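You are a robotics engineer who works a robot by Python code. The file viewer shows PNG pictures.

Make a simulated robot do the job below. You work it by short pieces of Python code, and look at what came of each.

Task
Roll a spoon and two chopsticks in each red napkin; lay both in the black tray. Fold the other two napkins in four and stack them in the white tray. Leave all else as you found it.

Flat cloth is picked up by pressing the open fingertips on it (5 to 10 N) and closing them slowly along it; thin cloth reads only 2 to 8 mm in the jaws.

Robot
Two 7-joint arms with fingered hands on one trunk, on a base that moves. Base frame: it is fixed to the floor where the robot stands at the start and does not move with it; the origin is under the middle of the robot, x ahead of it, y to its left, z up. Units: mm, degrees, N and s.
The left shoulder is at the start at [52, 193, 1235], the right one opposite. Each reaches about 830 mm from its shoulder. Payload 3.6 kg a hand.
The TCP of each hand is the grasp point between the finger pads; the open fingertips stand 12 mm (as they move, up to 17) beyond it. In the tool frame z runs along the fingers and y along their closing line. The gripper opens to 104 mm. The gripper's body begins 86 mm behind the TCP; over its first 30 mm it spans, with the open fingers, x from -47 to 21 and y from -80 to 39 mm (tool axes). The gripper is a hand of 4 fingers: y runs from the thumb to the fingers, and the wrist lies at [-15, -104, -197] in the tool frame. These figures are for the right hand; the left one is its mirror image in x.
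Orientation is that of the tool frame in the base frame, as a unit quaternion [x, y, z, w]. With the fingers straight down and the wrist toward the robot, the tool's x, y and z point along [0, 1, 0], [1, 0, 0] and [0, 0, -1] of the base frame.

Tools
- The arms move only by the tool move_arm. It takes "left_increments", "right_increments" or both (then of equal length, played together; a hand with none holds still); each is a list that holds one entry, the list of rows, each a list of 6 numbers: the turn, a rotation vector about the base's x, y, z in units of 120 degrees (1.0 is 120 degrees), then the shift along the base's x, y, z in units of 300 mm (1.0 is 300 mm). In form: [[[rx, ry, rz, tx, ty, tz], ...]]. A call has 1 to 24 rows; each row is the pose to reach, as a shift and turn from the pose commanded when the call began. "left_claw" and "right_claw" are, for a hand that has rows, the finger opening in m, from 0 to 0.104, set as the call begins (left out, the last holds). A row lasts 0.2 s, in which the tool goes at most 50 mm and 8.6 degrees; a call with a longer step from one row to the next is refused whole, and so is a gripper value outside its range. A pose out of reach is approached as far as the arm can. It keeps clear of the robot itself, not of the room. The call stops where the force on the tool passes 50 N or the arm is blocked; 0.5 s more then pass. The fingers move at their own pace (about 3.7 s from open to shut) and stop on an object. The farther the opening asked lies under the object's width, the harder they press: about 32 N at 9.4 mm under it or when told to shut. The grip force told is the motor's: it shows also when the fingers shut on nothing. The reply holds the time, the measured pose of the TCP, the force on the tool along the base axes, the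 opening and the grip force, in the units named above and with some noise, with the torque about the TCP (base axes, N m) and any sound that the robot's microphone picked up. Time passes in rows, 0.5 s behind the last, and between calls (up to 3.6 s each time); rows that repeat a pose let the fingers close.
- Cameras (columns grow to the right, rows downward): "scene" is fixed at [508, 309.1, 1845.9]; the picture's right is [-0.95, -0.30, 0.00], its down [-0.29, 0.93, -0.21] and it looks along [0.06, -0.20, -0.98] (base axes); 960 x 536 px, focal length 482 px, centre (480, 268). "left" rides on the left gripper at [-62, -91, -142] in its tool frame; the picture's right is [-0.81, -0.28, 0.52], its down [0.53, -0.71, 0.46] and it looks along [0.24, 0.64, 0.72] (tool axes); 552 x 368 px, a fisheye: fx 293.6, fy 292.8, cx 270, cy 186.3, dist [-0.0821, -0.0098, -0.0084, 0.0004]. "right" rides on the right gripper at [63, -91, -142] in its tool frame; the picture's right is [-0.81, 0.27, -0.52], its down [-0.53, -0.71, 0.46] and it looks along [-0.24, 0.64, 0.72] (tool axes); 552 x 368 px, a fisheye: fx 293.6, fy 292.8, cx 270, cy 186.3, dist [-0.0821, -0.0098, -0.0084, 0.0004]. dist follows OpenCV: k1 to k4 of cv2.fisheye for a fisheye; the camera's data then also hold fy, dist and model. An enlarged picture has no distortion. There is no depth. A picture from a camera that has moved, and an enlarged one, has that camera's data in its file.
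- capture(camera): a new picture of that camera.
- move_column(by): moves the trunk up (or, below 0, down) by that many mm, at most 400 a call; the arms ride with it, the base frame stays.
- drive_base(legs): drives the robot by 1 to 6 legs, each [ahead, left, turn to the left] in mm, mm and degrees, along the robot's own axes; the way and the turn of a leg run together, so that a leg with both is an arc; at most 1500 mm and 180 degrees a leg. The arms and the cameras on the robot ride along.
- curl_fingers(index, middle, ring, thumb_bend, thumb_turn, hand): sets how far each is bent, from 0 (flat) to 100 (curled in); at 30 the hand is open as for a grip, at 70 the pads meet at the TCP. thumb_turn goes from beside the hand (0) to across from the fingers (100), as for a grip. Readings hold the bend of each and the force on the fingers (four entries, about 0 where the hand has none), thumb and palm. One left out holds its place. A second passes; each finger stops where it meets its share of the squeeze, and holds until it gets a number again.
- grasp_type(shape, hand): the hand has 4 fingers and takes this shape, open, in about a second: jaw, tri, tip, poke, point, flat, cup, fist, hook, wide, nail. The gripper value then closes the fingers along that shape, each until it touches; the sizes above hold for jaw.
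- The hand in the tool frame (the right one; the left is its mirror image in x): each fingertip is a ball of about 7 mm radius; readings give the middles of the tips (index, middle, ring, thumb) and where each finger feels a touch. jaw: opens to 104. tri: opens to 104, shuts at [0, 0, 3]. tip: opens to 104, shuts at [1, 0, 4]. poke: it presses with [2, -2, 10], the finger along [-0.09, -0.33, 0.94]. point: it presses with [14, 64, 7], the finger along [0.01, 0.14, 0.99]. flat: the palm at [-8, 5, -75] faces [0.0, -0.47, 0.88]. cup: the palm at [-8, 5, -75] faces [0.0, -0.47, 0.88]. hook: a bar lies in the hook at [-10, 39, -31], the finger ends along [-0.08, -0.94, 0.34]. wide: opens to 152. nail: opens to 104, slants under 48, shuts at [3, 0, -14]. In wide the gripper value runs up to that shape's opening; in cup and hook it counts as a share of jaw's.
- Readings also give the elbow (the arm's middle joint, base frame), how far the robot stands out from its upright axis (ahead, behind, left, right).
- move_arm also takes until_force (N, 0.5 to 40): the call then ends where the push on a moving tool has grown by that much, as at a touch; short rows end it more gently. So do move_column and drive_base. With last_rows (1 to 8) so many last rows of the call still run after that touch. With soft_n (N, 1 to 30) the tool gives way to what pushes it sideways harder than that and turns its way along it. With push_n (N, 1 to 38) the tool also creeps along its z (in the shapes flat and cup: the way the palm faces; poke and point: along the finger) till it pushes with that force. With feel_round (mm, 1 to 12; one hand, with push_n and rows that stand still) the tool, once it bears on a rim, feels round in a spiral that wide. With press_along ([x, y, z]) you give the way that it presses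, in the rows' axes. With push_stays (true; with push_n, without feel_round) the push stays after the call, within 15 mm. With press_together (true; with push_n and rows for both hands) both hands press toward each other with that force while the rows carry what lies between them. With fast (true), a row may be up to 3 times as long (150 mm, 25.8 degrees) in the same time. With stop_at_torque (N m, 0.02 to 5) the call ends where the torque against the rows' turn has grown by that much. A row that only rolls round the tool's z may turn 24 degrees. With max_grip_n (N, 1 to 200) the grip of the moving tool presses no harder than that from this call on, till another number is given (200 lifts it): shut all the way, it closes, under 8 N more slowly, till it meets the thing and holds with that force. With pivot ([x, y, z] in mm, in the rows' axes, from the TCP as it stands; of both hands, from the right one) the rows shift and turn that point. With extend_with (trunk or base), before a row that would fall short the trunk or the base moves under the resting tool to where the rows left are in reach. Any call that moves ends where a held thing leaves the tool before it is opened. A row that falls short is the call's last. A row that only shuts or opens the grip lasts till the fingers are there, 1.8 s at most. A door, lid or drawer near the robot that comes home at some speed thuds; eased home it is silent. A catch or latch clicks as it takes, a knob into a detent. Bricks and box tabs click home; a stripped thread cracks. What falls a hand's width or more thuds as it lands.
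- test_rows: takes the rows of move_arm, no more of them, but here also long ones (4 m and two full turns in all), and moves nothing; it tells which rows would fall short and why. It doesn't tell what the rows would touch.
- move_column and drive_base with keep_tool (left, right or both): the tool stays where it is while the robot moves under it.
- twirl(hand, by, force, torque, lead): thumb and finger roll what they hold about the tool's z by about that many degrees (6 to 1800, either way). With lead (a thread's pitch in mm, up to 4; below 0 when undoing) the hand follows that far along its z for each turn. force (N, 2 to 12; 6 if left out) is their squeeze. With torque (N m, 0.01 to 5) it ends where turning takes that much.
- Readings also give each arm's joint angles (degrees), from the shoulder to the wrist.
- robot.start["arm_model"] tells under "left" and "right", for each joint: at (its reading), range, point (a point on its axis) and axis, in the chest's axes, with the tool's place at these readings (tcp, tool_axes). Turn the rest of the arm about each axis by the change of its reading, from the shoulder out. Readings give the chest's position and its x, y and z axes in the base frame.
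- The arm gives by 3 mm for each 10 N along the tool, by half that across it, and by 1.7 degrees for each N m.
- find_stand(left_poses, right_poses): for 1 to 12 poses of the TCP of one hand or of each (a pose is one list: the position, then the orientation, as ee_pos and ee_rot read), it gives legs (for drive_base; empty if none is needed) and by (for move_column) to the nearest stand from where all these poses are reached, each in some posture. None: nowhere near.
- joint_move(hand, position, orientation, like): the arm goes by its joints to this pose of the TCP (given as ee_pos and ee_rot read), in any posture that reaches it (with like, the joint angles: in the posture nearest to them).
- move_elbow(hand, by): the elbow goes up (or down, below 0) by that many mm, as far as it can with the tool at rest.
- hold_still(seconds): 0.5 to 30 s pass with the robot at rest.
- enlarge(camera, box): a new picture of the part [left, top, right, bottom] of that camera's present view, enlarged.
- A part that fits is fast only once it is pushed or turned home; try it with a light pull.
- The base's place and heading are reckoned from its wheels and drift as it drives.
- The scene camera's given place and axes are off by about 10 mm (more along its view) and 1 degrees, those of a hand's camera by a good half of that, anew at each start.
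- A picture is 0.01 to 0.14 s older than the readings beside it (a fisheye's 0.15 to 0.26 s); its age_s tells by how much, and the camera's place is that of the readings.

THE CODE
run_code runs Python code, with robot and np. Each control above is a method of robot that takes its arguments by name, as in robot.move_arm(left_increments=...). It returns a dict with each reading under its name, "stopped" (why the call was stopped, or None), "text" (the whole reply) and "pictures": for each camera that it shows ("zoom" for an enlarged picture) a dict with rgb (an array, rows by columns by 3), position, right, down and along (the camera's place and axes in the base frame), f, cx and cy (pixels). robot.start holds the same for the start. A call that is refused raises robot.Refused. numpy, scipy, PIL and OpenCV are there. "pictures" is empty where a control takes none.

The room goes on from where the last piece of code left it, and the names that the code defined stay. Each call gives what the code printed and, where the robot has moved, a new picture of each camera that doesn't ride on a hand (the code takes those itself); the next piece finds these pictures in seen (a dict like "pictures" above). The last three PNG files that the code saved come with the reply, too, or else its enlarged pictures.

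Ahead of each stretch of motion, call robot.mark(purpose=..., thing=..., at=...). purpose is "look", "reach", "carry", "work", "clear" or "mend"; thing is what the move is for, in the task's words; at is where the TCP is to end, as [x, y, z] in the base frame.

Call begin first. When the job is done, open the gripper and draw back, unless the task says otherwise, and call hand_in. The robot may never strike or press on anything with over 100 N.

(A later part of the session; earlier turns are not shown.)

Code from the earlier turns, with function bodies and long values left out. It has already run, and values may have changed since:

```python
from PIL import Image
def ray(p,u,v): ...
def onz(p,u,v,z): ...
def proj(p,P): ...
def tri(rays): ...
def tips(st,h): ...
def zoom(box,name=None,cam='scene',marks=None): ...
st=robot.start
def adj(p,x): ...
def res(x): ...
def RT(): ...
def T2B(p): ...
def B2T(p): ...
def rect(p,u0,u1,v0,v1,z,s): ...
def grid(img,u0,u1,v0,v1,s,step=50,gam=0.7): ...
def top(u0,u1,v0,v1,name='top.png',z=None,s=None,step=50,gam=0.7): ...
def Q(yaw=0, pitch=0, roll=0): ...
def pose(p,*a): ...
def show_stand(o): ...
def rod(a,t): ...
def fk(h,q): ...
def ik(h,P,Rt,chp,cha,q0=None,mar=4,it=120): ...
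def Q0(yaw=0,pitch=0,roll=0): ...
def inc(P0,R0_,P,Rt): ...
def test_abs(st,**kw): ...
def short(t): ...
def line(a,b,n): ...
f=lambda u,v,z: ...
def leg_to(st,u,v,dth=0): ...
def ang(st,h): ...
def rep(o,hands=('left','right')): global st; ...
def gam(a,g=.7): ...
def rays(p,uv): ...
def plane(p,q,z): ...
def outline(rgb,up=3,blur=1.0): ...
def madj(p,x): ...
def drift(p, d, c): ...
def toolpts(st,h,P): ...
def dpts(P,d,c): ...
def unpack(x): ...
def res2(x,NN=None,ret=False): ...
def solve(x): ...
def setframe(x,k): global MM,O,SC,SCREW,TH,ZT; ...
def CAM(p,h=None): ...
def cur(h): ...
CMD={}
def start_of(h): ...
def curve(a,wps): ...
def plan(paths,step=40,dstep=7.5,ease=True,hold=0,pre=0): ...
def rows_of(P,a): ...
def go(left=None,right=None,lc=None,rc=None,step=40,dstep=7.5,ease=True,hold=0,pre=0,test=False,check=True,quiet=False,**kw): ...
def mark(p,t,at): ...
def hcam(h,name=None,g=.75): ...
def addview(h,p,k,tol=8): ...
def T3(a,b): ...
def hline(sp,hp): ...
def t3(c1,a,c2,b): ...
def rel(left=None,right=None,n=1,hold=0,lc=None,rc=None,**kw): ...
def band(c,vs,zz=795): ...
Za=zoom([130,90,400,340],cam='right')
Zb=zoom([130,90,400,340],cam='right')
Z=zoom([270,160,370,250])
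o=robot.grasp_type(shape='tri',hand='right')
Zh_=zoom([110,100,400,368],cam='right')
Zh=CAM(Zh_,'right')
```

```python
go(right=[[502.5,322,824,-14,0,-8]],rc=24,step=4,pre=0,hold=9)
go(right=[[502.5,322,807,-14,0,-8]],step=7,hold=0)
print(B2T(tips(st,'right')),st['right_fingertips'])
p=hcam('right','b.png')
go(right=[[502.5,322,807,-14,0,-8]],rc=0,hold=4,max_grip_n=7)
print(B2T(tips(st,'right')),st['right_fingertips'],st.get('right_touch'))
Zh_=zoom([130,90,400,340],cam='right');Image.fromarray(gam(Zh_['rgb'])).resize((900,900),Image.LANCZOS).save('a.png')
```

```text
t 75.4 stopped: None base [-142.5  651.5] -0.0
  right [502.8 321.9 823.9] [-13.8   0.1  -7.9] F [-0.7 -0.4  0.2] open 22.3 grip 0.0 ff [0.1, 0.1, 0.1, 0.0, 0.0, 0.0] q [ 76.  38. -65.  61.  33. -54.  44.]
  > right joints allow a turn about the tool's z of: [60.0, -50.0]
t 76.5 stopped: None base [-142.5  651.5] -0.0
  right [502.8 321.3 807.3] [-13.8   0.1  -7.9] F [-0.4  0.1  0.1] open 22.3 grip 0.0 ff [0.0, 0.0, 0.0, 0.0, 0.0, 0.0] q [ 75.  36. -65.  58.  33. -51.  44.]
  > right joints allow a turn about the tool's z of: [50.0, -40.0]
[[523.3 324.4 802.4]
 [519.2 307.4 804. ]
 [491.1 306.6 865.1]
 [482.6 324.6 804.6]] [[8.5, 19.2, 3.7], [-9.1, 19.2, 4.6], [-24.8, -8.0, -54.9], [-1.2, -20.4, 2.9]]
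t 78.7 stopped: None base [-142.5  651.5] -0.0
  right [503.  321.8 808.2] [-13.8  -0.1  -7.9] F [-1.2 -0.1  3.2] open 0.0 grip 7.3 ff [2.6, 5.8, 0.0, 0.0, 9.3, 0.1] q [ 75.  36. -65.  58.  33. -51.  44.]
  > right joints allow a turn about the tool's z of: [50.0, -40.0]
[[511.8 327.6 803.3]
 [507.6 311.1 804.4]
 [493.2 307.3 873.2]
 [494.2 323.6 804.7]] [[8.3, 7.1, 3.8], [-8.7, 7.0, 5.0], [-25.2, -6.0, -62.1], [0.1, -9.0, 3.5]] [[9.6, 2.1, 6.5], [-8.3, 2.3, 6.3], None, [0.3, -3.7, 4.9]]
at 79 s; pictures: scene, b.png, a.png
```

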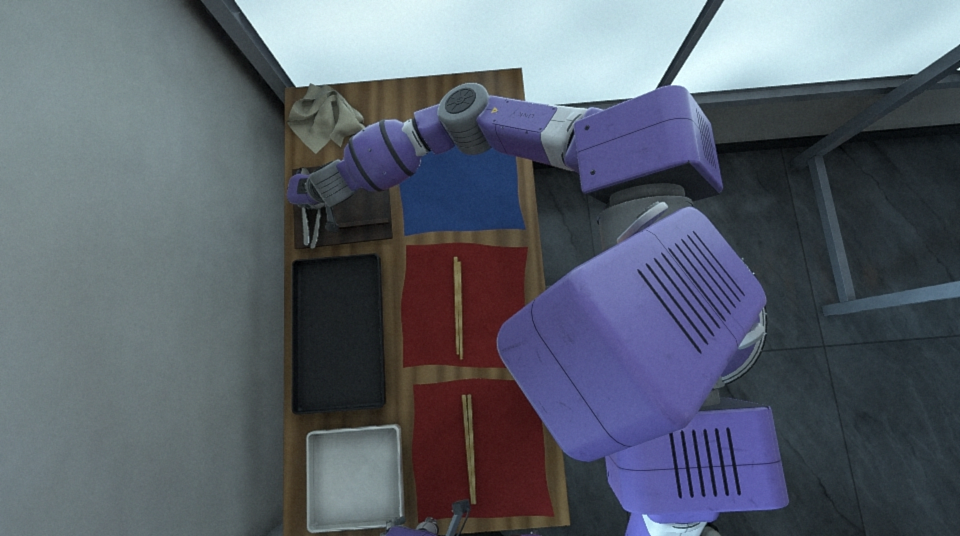

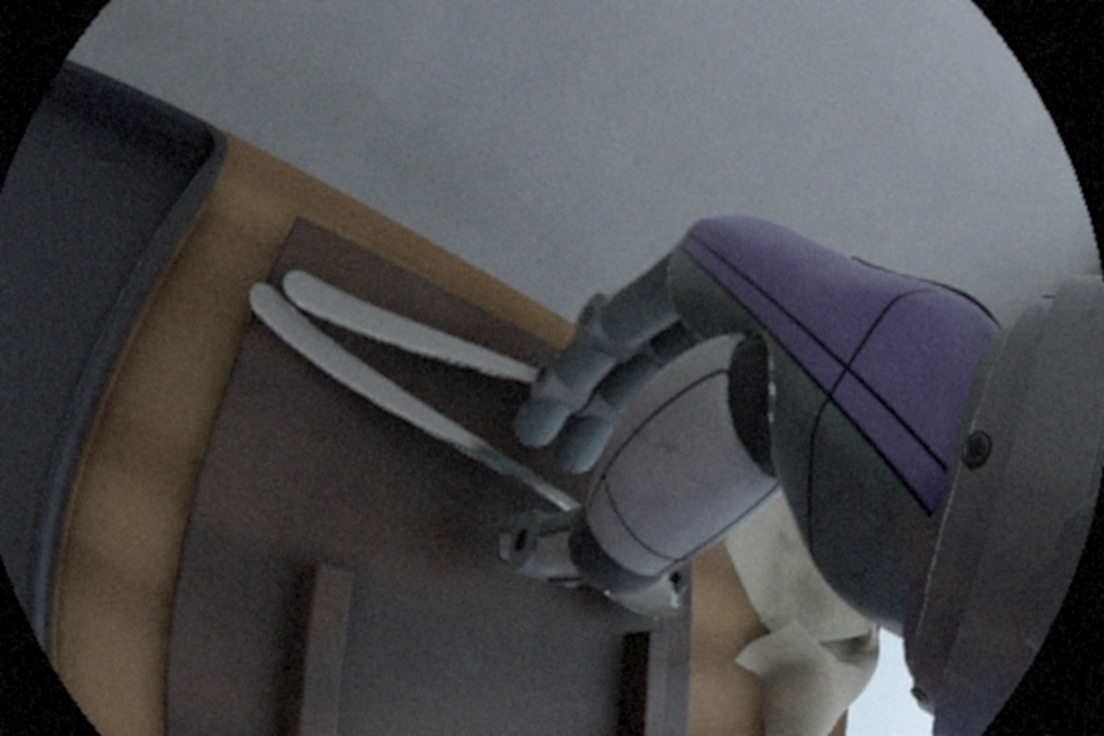

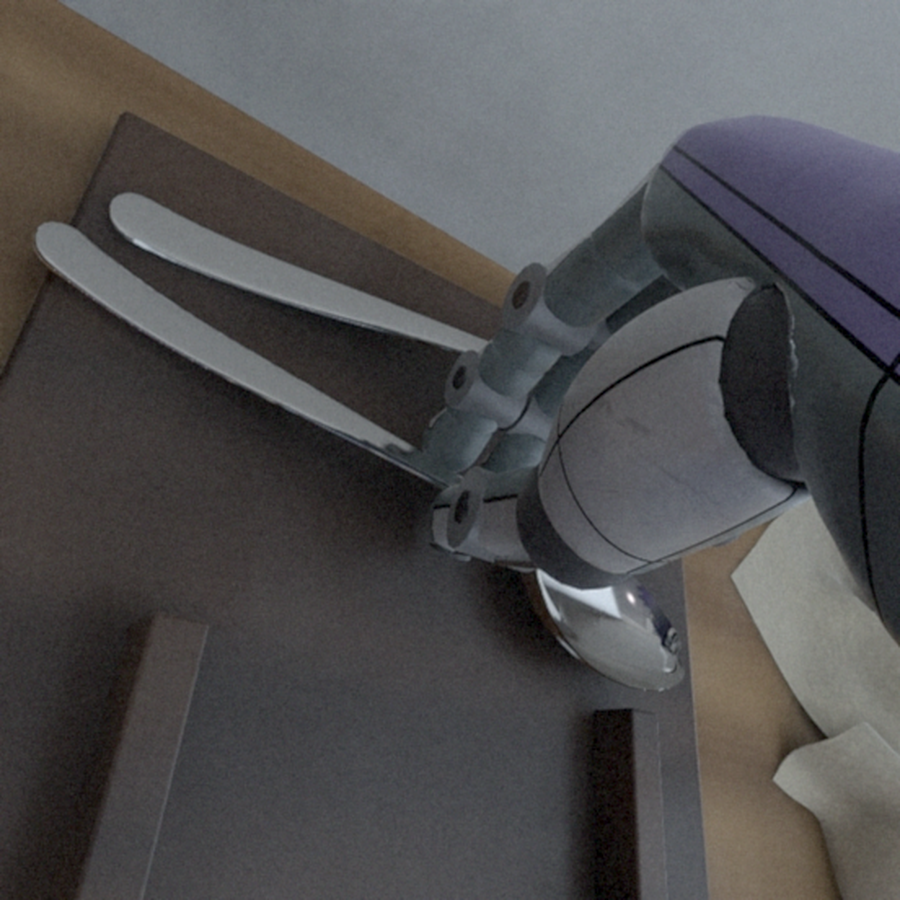

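```python
mark('carry','spoon',[211,891,801])
CMD['right']=np.r_[502.5,322,807,-14,0,-8]
go(right=[[501,322,822,-14,0,-8]],step=4,hold=1)
print(st['right_fingertips'],st.get('right_touch'))
Zh_=zoom([130,90,400,340],cam='right');Image.fromarray(gam(Zh_['rgb'])).resize((900,900),Image.LANCZOS).save('a.png')
```

```text
t 80.1 stopped: None base [-142.5  651.5] -0.0
  right [501.4 321.9 821.9] [-13.8   0.1  -7.9] F [-0.4 -0.1 -0.2] open 0.0 grip 4.8 ff [0.0, 0.1, 0.0, 0.0, 0.0, 0.1] q [ 76.  38. -65.  61.  33. -54.  45.]
  > right joints allow a turn about the tool's z of: [60.0, -50.0]
[[8.1, 4.8, 2.9], [-8.6, 3.0, 3.7], [-25.0, -4.0, -65.5], [1.2, -4.5, 2.0]] None
at 80 s; pictures: scene, a.png
```

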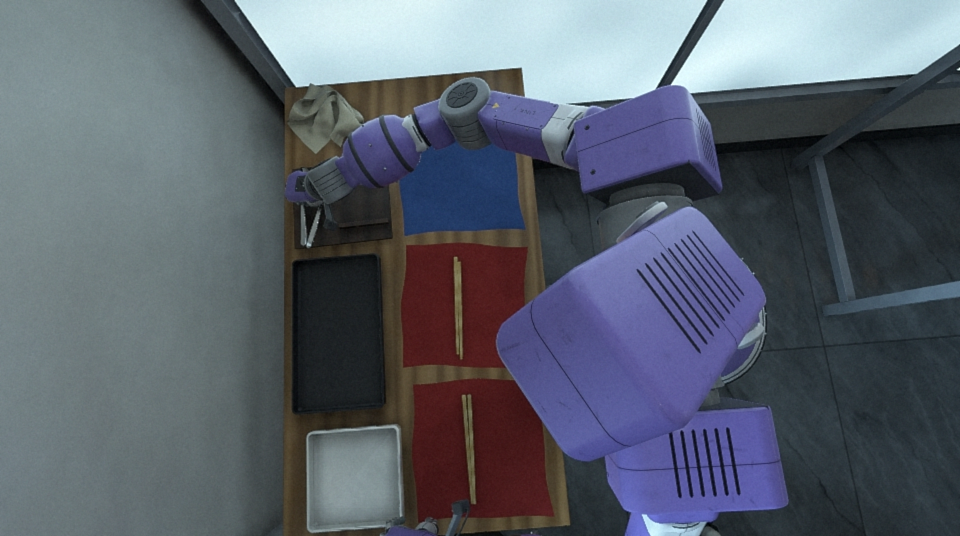

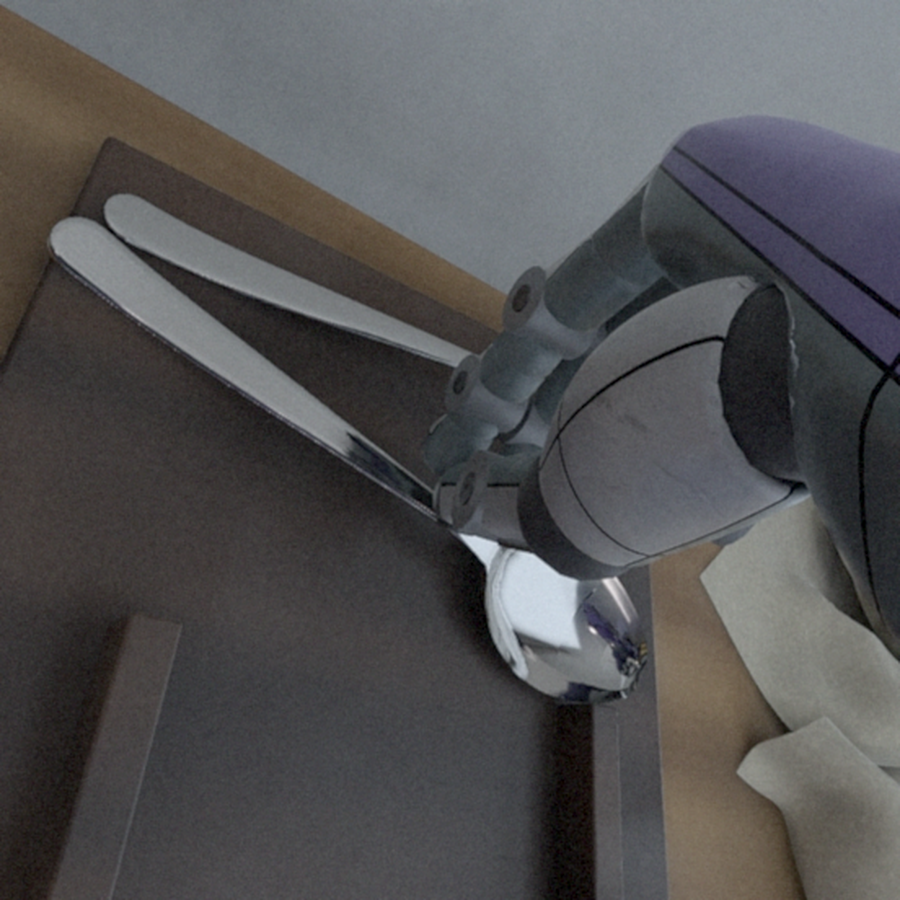

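```python
Zh_=zoom([110,100,400,368],cam='right')
im,s=top(440,580,200,440,'b.png',z=802,s=4,step=10)
Zh=CAM(Zh_,'right');grid(rect(Zh,440,580,200,440,802,4),440,580,200,440,4,10).save('c.png')
```

```text
at 80 s; pictures: b.png, c.png
```

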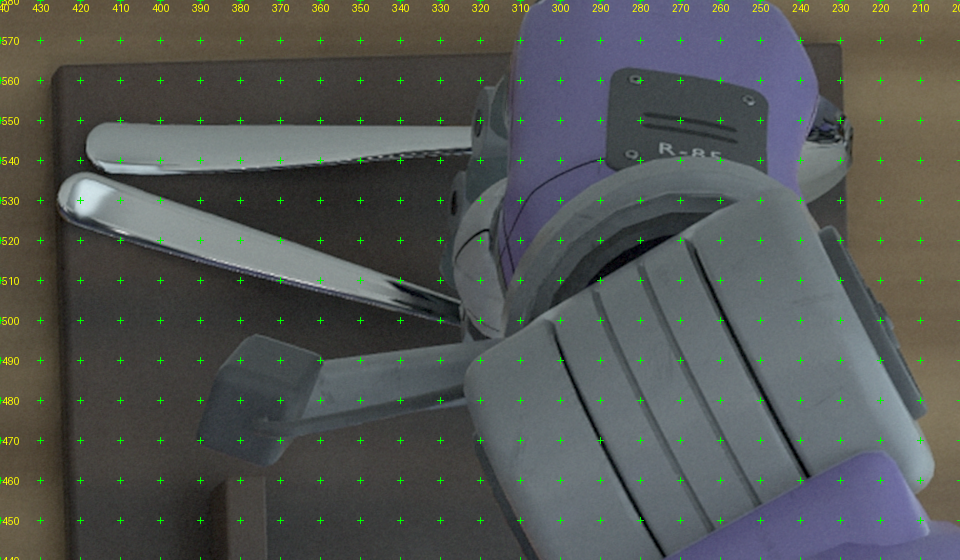

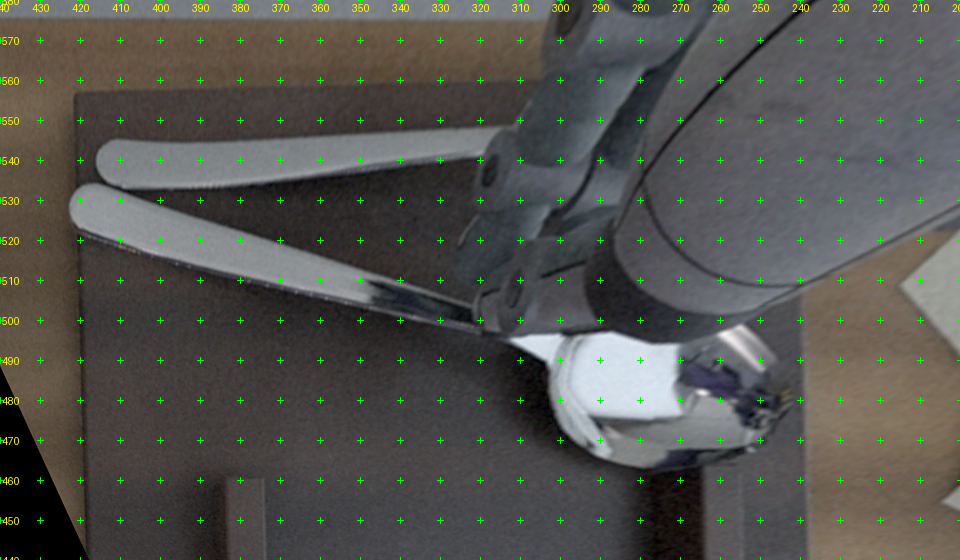

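```python
mark('mend','spoon',[498,318.5,800])
go(right=[[498,318.5,812,-18.5,3,-6]],rc=22,step=4,dstep=2,hold=1)
go(right=[[498,318.5,798,-18.5,3,-6]],step=3,until_force=2)
print(B2T(tips(st,'right')),st.get('right_touch'))
p=hcam('right','b.png')
```

```text
t 81.1 stopped: None base [-142.5  651.5] -0.0
  right [498.2 318.3 812.4] [-18.4   3.1  -6.1] F [-0.6 -0.3 -0.1] open 20.2 grip 0.0 ff [0.0, 0.0, 0.0, 0.0, 0.1, 0.0] q [ 76.  36. -63.  56.  36. -55.  45.]
  > right joints allow a turn about the tool's z of: [50.0, -40.0]
t 82.8 stopped: stopped in row 6 (right hand): the force on the tool changed by as much as was asked; the commanded pose now lies on the row's line, as far along as the tool got base [-142.5  651.5] -0.0
  right [498.5 318.4 802.1] [-18.4   3.1  -6.1] F [-0.4  0.1  0.9] open 20.2 grip 0.1 ff [0.7, 0.1, 0.0, 0.0, 0.0, 0.0] q [ 75.  35. -63.  54.  35. -53.  44.]
  > right joints allow a turn about the tool's z of: [50.0, -40.0]
  > stopped in row 6 (right hand): the force on the tool changed by as much as was asked; the commanded pose now lies on the row's line, as far along as the tool got
[[518.5 320.9 796.1]
 [512.9 304.4 798.6]
 [489.3 301.4 860.3]
 [480.2 323.3 799.5]] [[13.6, 17.9, 12.4], None, None, None]
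at 83 s; pictures: scene, b.png
```

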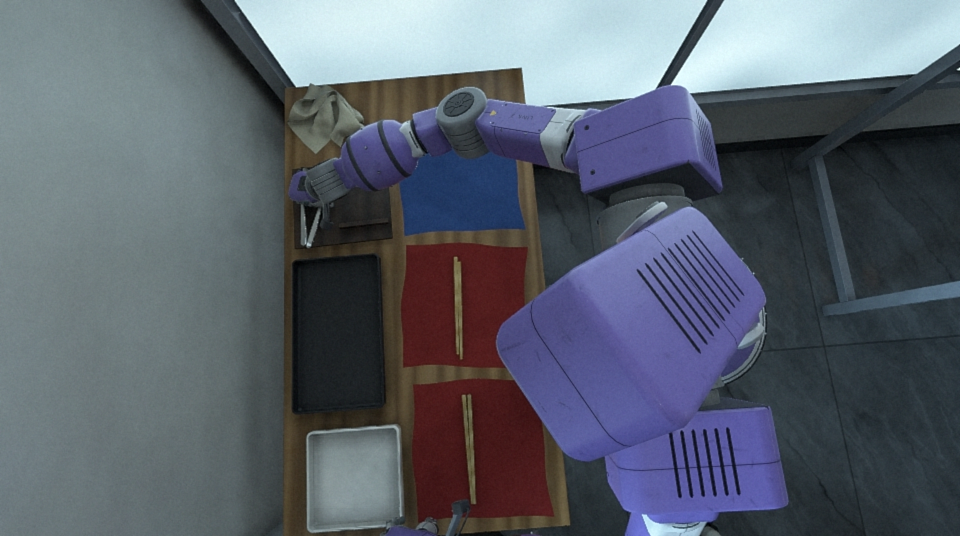

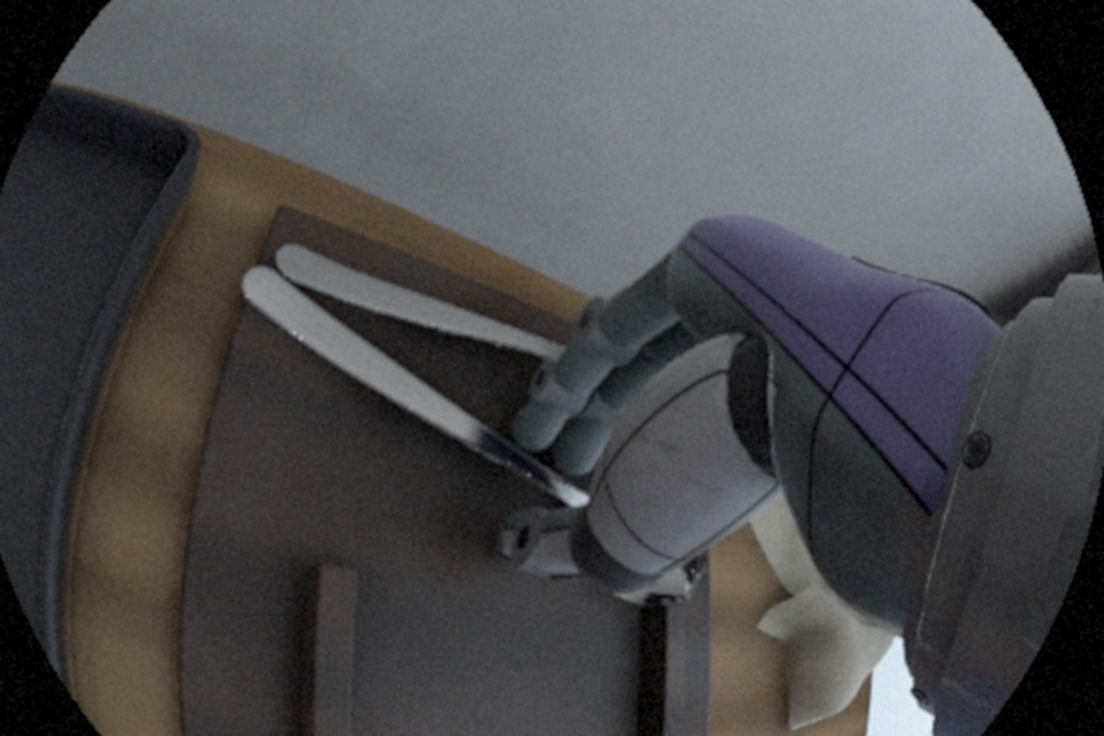

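```python
go(right=[[498.3,318.5,800.7,-18.5,0,-2]],dstep=3)
go(right=[[498.3,318.5,800.7,-18.5,0,-2]],rc=0,hold=4,max_grip_n=5)
print(st['right_fingertips'],st.get('right_touch'))
Za=zoom([130,90,400,340],cam='right');Image.fromarray(gam(Za['rgb'])).resize((900,900),Image.LANCZOS).save('a.png')
```

```text
t 83.9 stopped: None base [-142.5  651.5] -0.0
  right [497.8 318.7 801. ] [-18.6   0.   -2.1] F [-0.6  0.   0.4] open 20.9 grip 0.0 ff [0.1, 0.0, 0.0, 0.0, 0.1, 0.1] q [ 72.  37. -62.  58.  34. -50.  49.]
  > right joints allow a turn about the tool's z of: [50.0, -30.0]
t 85.9 stopped: None base [-142.5  651.5] -0.0
  right [497.9 318.8 800.8] [-18.6   0.   -2.1] F [-0.8 -0.   0.3] open 0.0 grip 5.3 ff [2.2, 0.0, 0.1, 0.0, 0.0, 0.0] q [ 72.  37. -62.  58.  34. -50.  49.]
  > right joints allow a turn about the tool's z of: [50.0, -30.0]
[[9.3, 3.1, 3.9], [-8.7, 3.2, 4.2], [-25.0, -5.0, -64.0], [-0.3, -6.2, 1.8]] [[5.8, -0.8, -1.6], None, None, None]
at 86 s; pictures: scene, a.png
```

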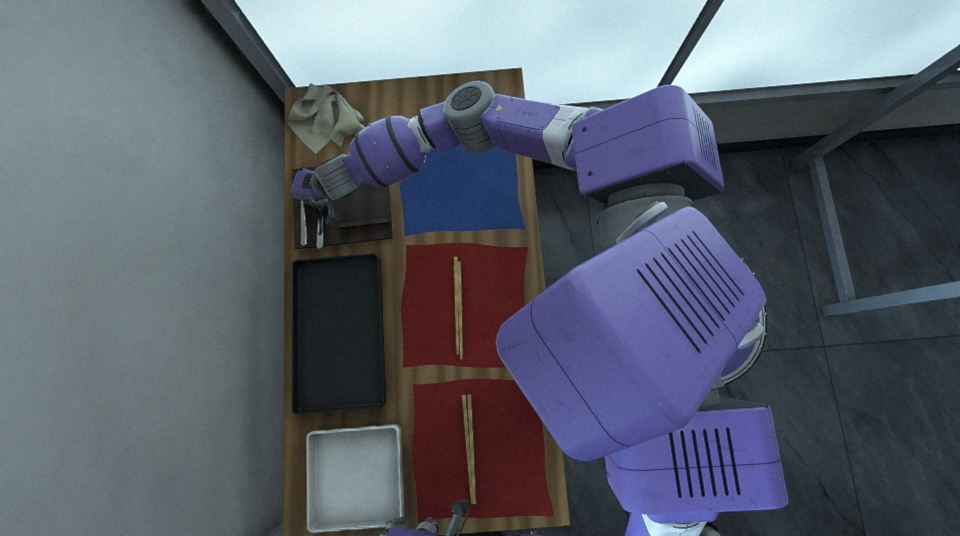

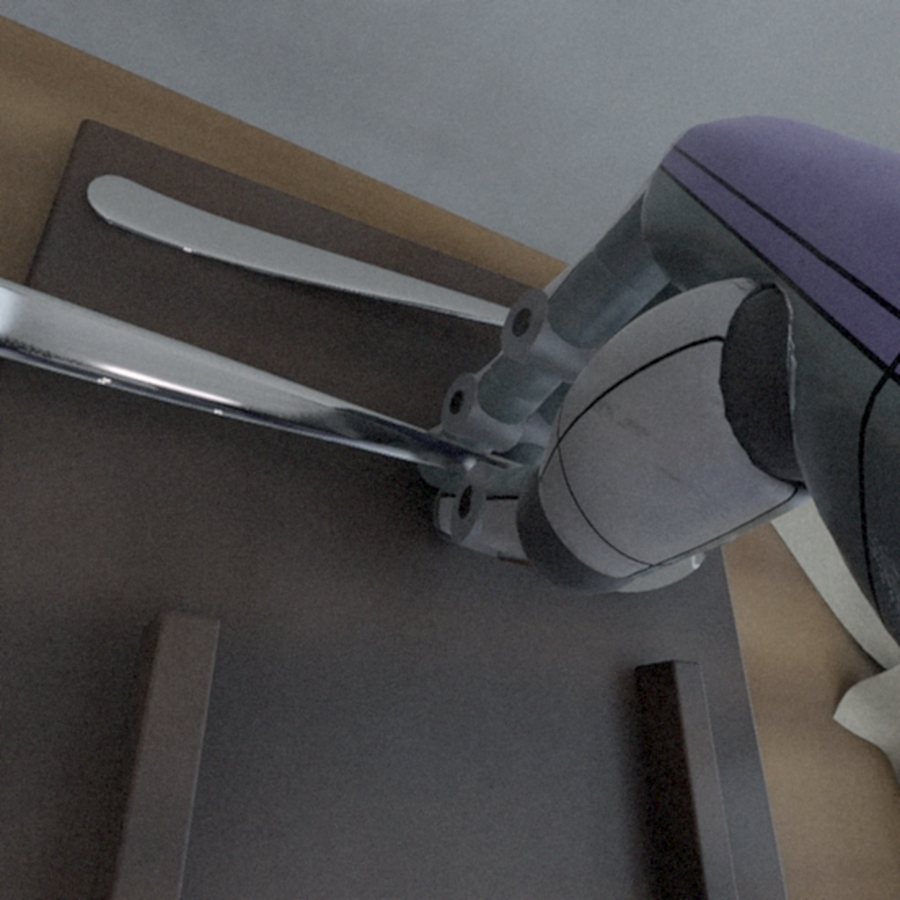

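```python
go(right=[[498.3,318.5,800.9,-18.5,0,-2]],rc=24,hold=3)
go(right=[[497,318,834,-8,0,-5]],step=14,dstep=5)
o=robot.grasp_type(shape='nail',hand='right');rep(o,['right']);print(st['right_fingertips'],st['right_bend'])
Zh_=zoom([110,100,400,368],cam='right');Image.fromarray(gam(Zh_['rgb'])).resize((900,900),Image.LANCZOS).save('a.png')
im,s=top(440,580,200,440,'b.png',z=802,s=4,step=10)
Zh=CAM(Zh_,'right');grid(rect(Zh,440,580,200,440,802,4),440,580,200,440,4,10).save('c.png')
```

```text
t 87.5 stopped: None base [-142.5  651.5] -0.0
  right [497.9 318.8 801. ] [-18.6   0.   -2.1] F [-0.6  0.   0.5] open 26.6 grip 0.0 ff [0.1, 0.0, 0.0, 0.0, 0.0, 0.0] q [ 72.  37. -62.  58.  34. -50.  49.]
  > right joints allow a turn about the tool's z of: [50.0, -30.0]
t 88.7 stopped: None base [-142.5  651.5] -0.0
  right [496.3 317.8 834.1] [-8.  -0.2 -5.1] F [-0.2 -0.2  0. ] open 26.6 grip 0.0 ff [0.0, 0.0, 0.0, 0.1, 0.0, 0.0] q [ 74.  42. -62.  65.  39. -50.  37.]
  > right joints allow a turn about the tool's z of: [70.0, -50.0]
t 89.6 stopped: None base [-142.5  651.5] -0.0
  right [496.4 317.8 833.9] [-8.  -0.2 -5.1] F [-0.3 -0.4 -0.4] open 92.5 grip 0.1 ff [0.0, 0.0, 0.1, 0.0, 0.0, 0.0] q [ 74.  42. -62.  65.  39. -50.  37.]
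[[1.2, 57.5, 2.1], [-9.0, -4.3, -43.3], [-24.3, -7.0, -56.1], [1.5, -59.1, 1.7]] [31.0, 91.0, 95.0, 34.0, 98.0]
at 90 s; pictures: scene, a.png, b.png, c.png
```

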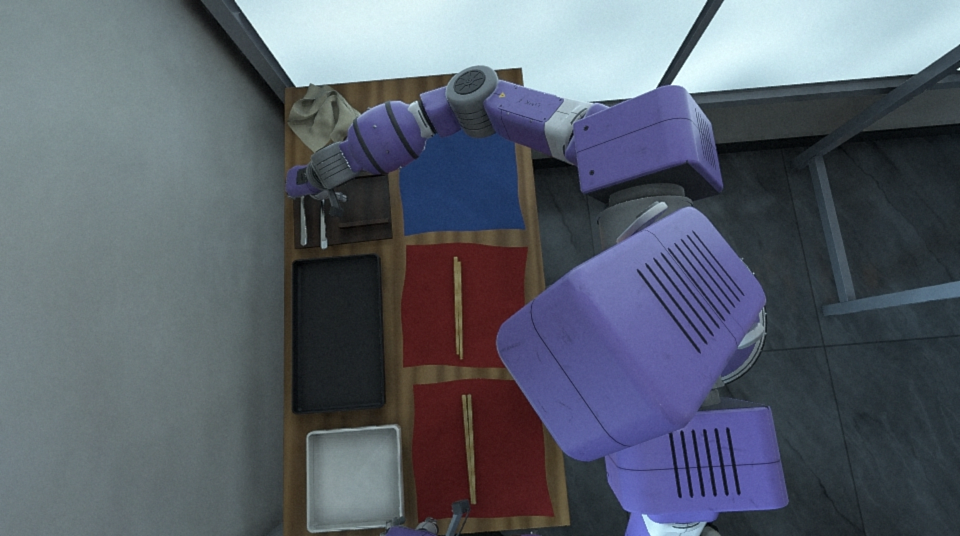

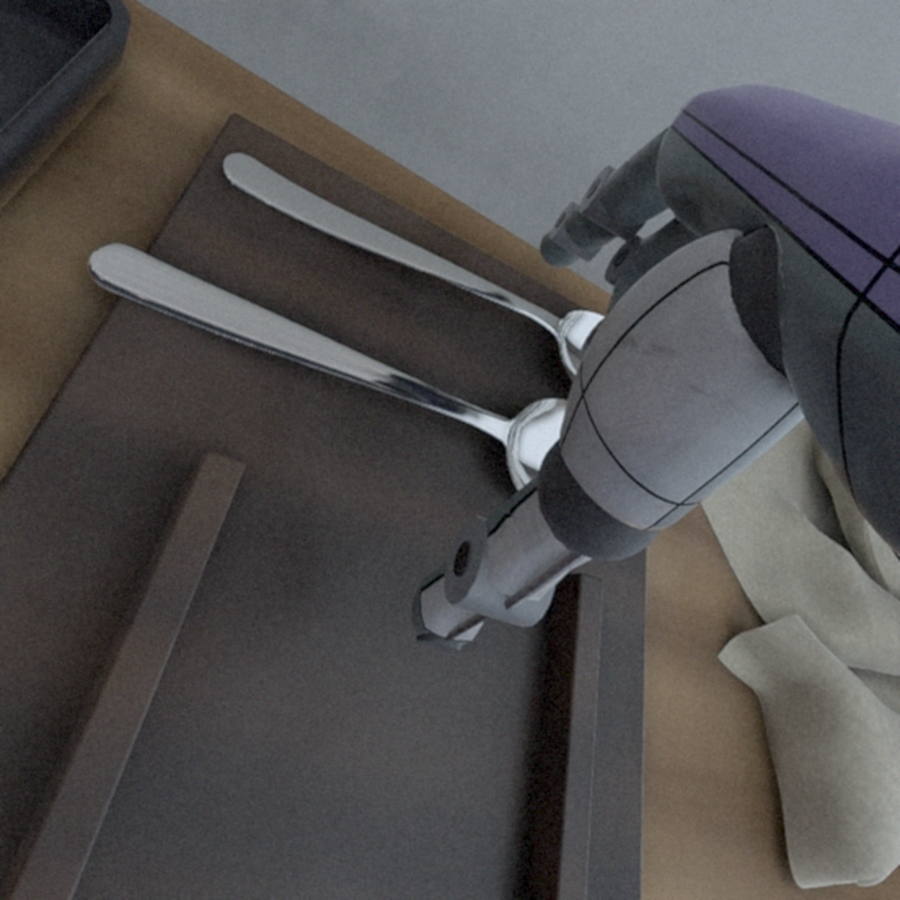

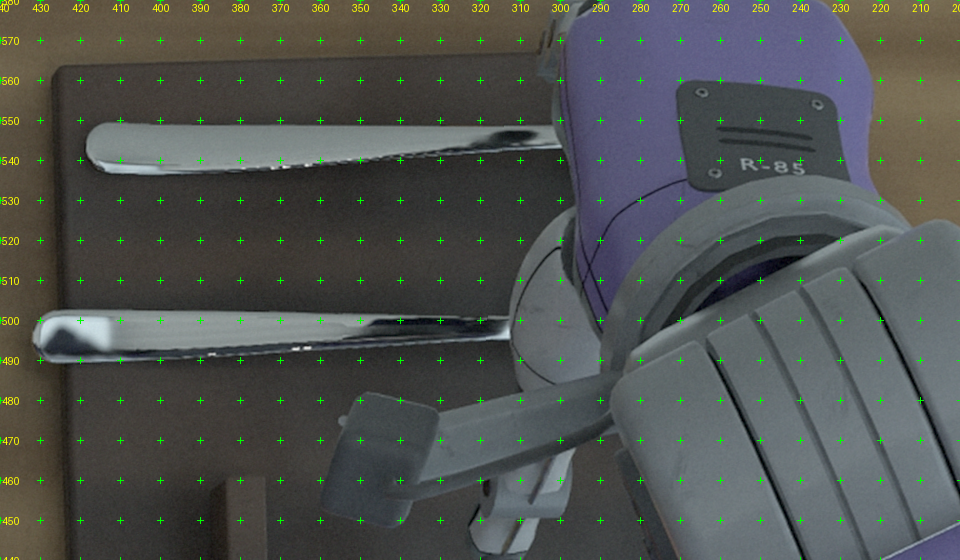

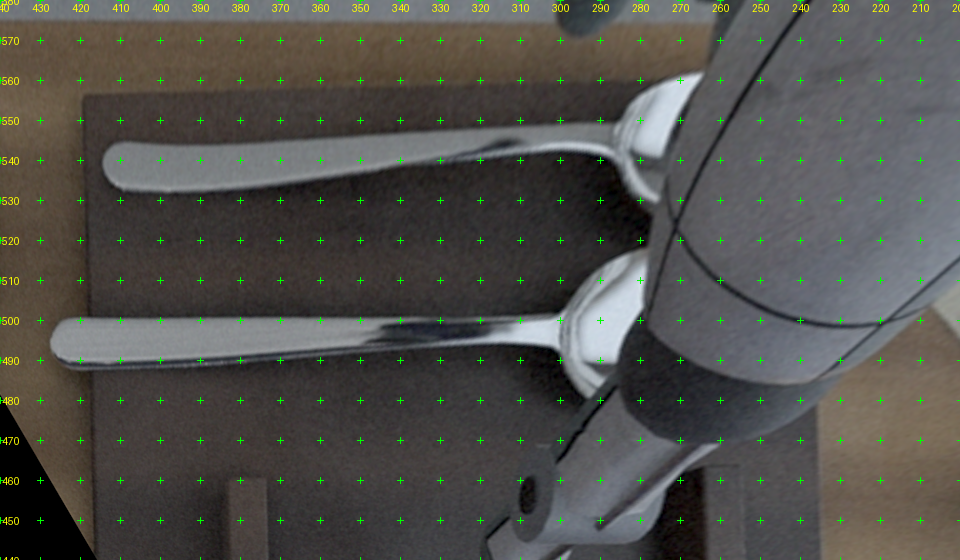

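```python
go(right=[[498,313,815,0,0,-3]],rc=17,step=3,dstep=1.5,hold=7)
print(st['right_fingertips'],st['right_bend'],B2T(tips(st,'right')))
Za=zoom([180,140,360,320],cam='right');Image.fromarray(gam(Za['rgb'])).resize((900,900),Image.LANCZOS).save('a.png')
Z=zoom([280,165,360,225]);Image.fromarray(gam(Z['rgb'])).save('c.png')
pl=hcam('left','b.png')
```

```text
t 92.8 stopped: None base [-142.5  651.5] -0.0
  right [498.1 313.5 814.5] [-0.2 -0.1 -3. ] F [-0.1 -0.1  0.2] open 17.6 grip 0.0 ff [0.0, 0.1, 0.0, 0.0, 0.0, 0.1] q [ 74.  41. -62.  58.  50. -42.  21.]
  > right joints allow a turn about the tool's z of: [80.0, -30.0]
[[3.1, 16.1, -12.8], [-9.7, -3.8, -46.8], [-24.8, -8.0, -54.5], [2.0, -17.0, -14.8]] [72.0, 93.0, 95.0, 50.0, 100.0] [[514.1 317.2 827.2]
 [494.1 306.2 861.7]
 [489.9 291.6 870.2]
 [481.  316.3 829.1]]
at 93 s; pictures: scene, a.png, c.png, b.png
```

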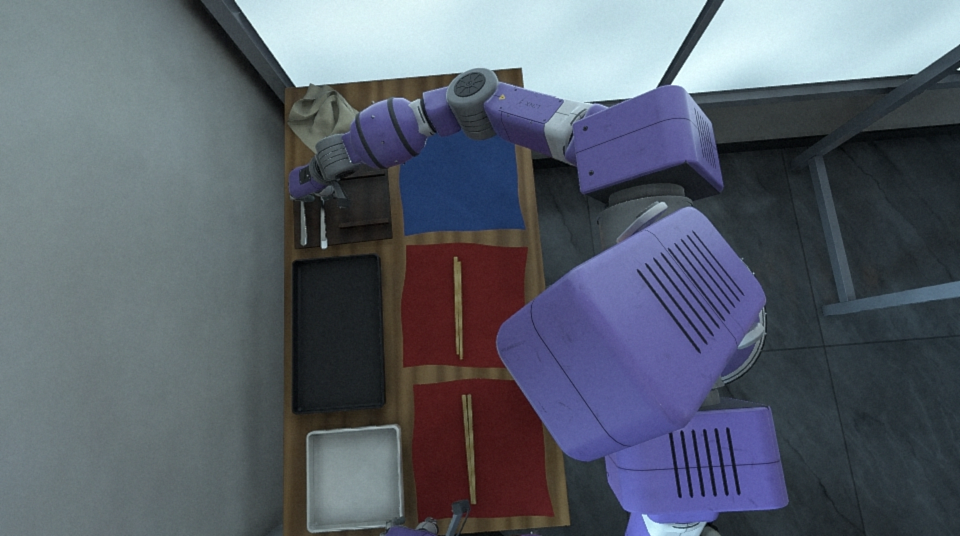

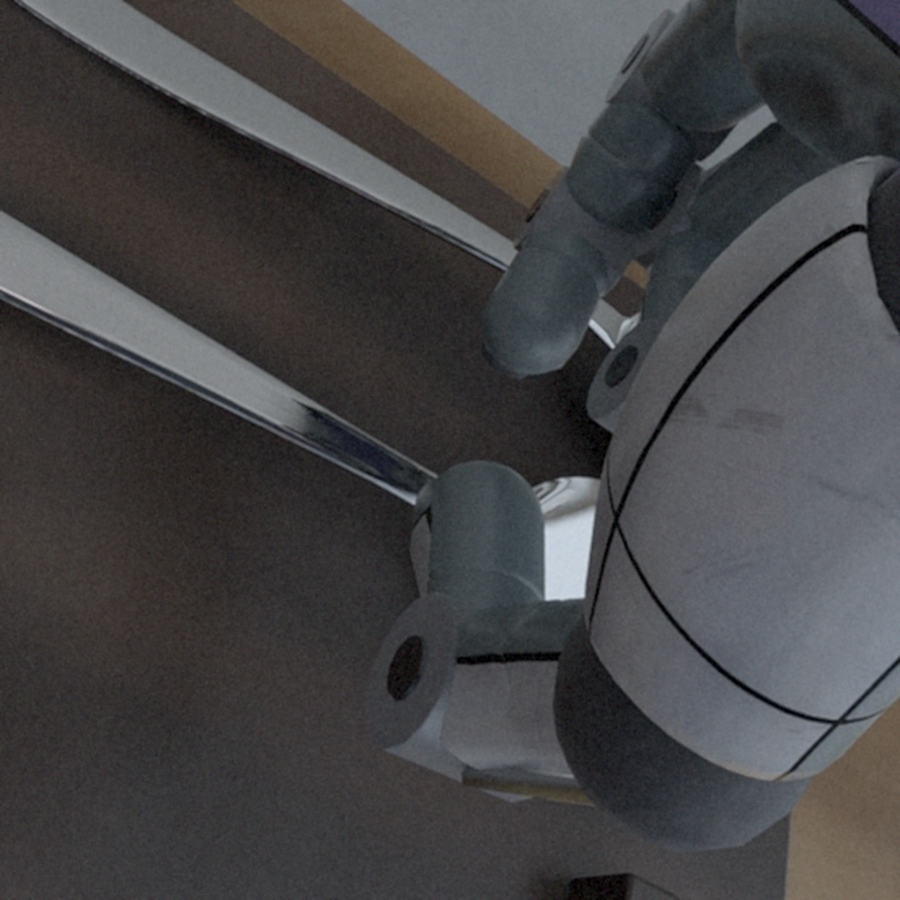

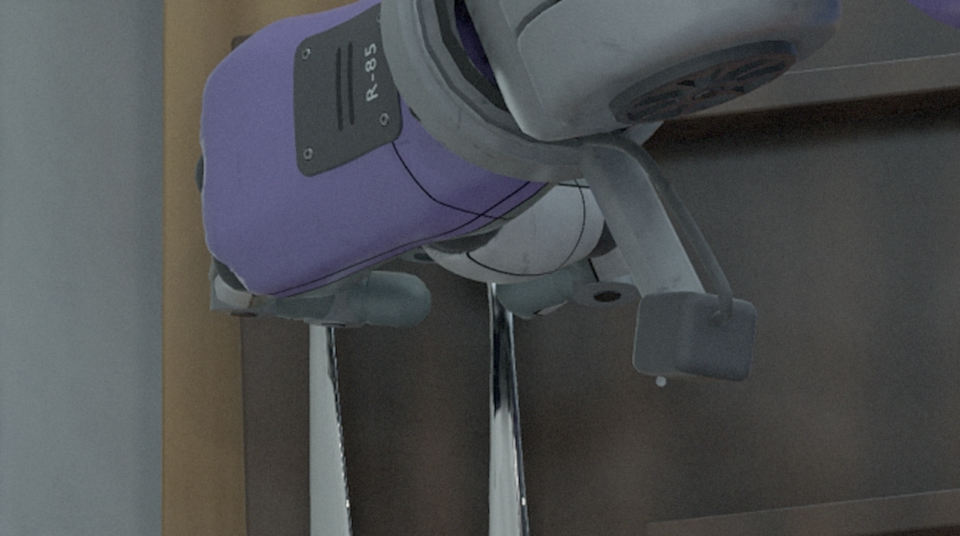

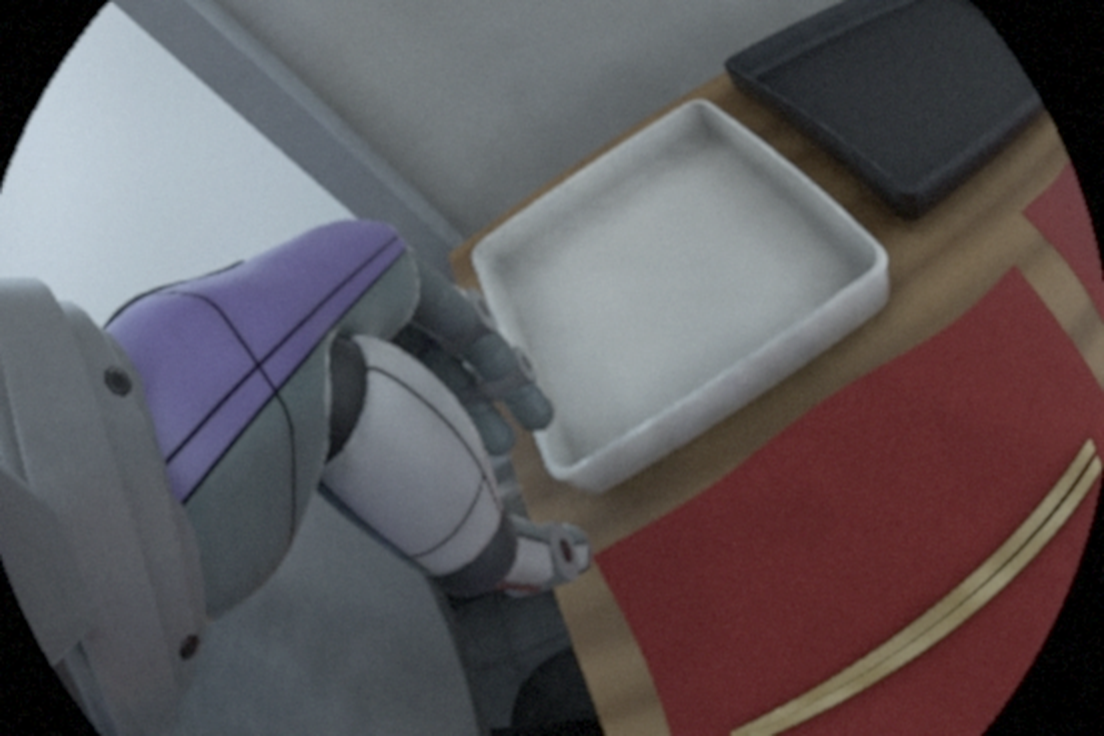

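```python
go(right=[[498.3,312,790,0,0,-3]],step=5,until_force=2.5)
print(B2T(tips(st,'right')),st.get('right_touch'))
Za=zoom([180,140,360,320],cam='right')
if st['stopped'] is None:
    go(right=[[498.3,312,790,0,0,-3]],rc=0,hold=4,max_grip_n=5)
    print(st['right_fingertips'],st.get('right_touch'))
Zb=zoom([180,140,360,320],cam='right');Image.fromarray(gam(np.hstack([Za['rgb'],Zb['rgb']]))).resize((1500,750),Image.LANCZOS).save('a.png')
```

```text
t 94.7 stopped: None base [-142.5  651.5] -0.0
  right [498.  312.5 790. ] [-0.1 -0.  -3.1] F [-0.4 -0.5 -0.1] open 18.0 grip 0.1 ff [0.0, 0.0, 0.1, 0.0, 0.1, 0.0] q [ 72.  39. -62.  53.  51. -38.  18.]
  > right joints allow a turn about the tool's z of: [70.0, -10.0]
[[514.1 316.3 802.6]
 [494.2 305.3 837.2]
 [490.  290.7 845.7]
 [481.  315.3 804.7]] None
t 96.7 stopped: None base [-142.5  651.5] -0.0
  right [498.1 312.4 790. ] [-0.1 -0.  -3.1] F [-0.3 -0.5 -0.3] open 1.4 grip 5.2 ff [4.1, 0.0, 0.0, 0.0, 4.1, 0.0] q [ 72.  39. -62.  53.  51. -38.  18.]
  > right joints allow a turn about the tool's z of: [70.0, -10.0]
[[4.3, 4.4, -13.9], [-9.9, -3.4, -55.8], [-25.2, -5.9, -63.1], [2.5, -10.7, -15.6]] [[2.2, 1.0, -14.6], None, None, [1.8, -4.8, -14.6]]
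at 97 s; pictures: scene, a.png
```

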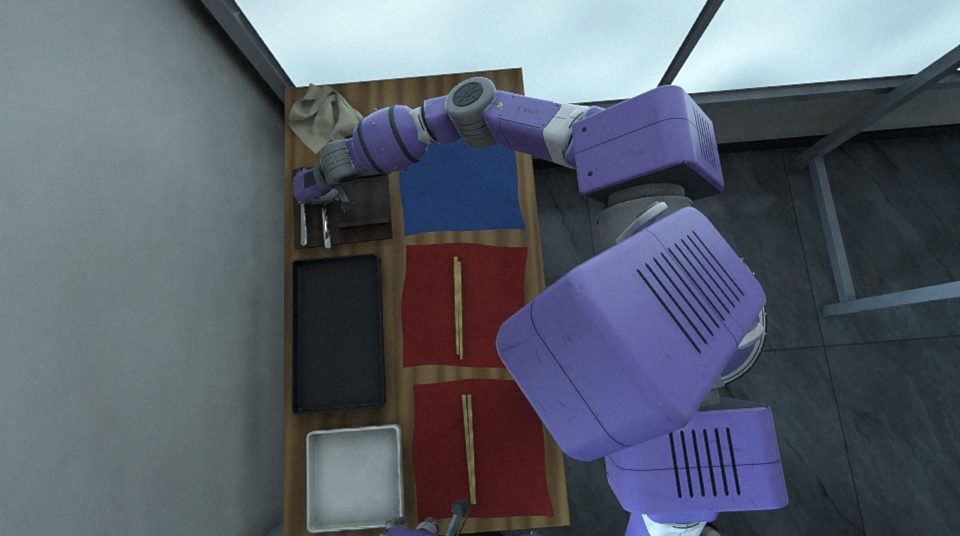

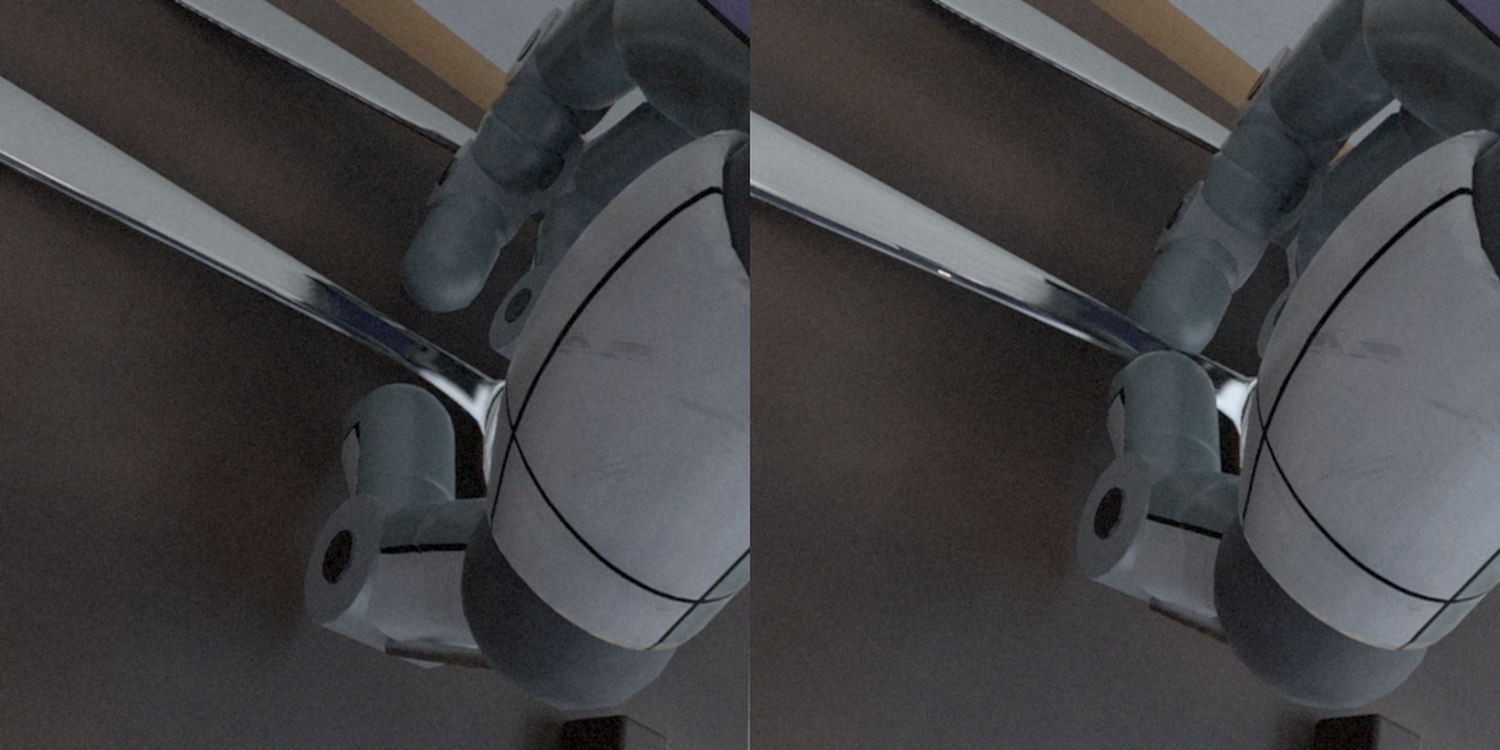

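```python
mark('carry','spoon',[211,882,784])
go(right=[[498.3,312,806,0,0,-3]],step=5,hold=1)
print(st['right_fingertips'],st.get('right_touch'))
p=hcam('right','a.png')
Z=zoom([270,160,370,250]);Image.fromarray(gam(Z['rgb'])).save('c.png')
```

```text
t 98.0 stopped: None base [-142.5  651.5] -0.0
  right [497.8 312.4 805.6] [-0.2 -0.1 -3. ] F [ 0.  -0.2 -0.5] open 0.4 grip 4.9 ff [2.9, 0.0, 0.0, 0.0, 3.0, 0.0] q [ 73.  40. -62.  57.  50. -40.  20.]
  > right joints allow a turn about the tool's z of: [70.0, -10.0]
[[4.5, 3.5, -13.8], [-8.7, -3.1, -57.1], [-24.6, -4.9, -64.1], [2.7, -10.0, -15.9]] [[2.9, -0.8, -13.7], None, None, [3.1, -3.9, -13.3]]
at 98 s; pictures: scene, a.png, c.png
```

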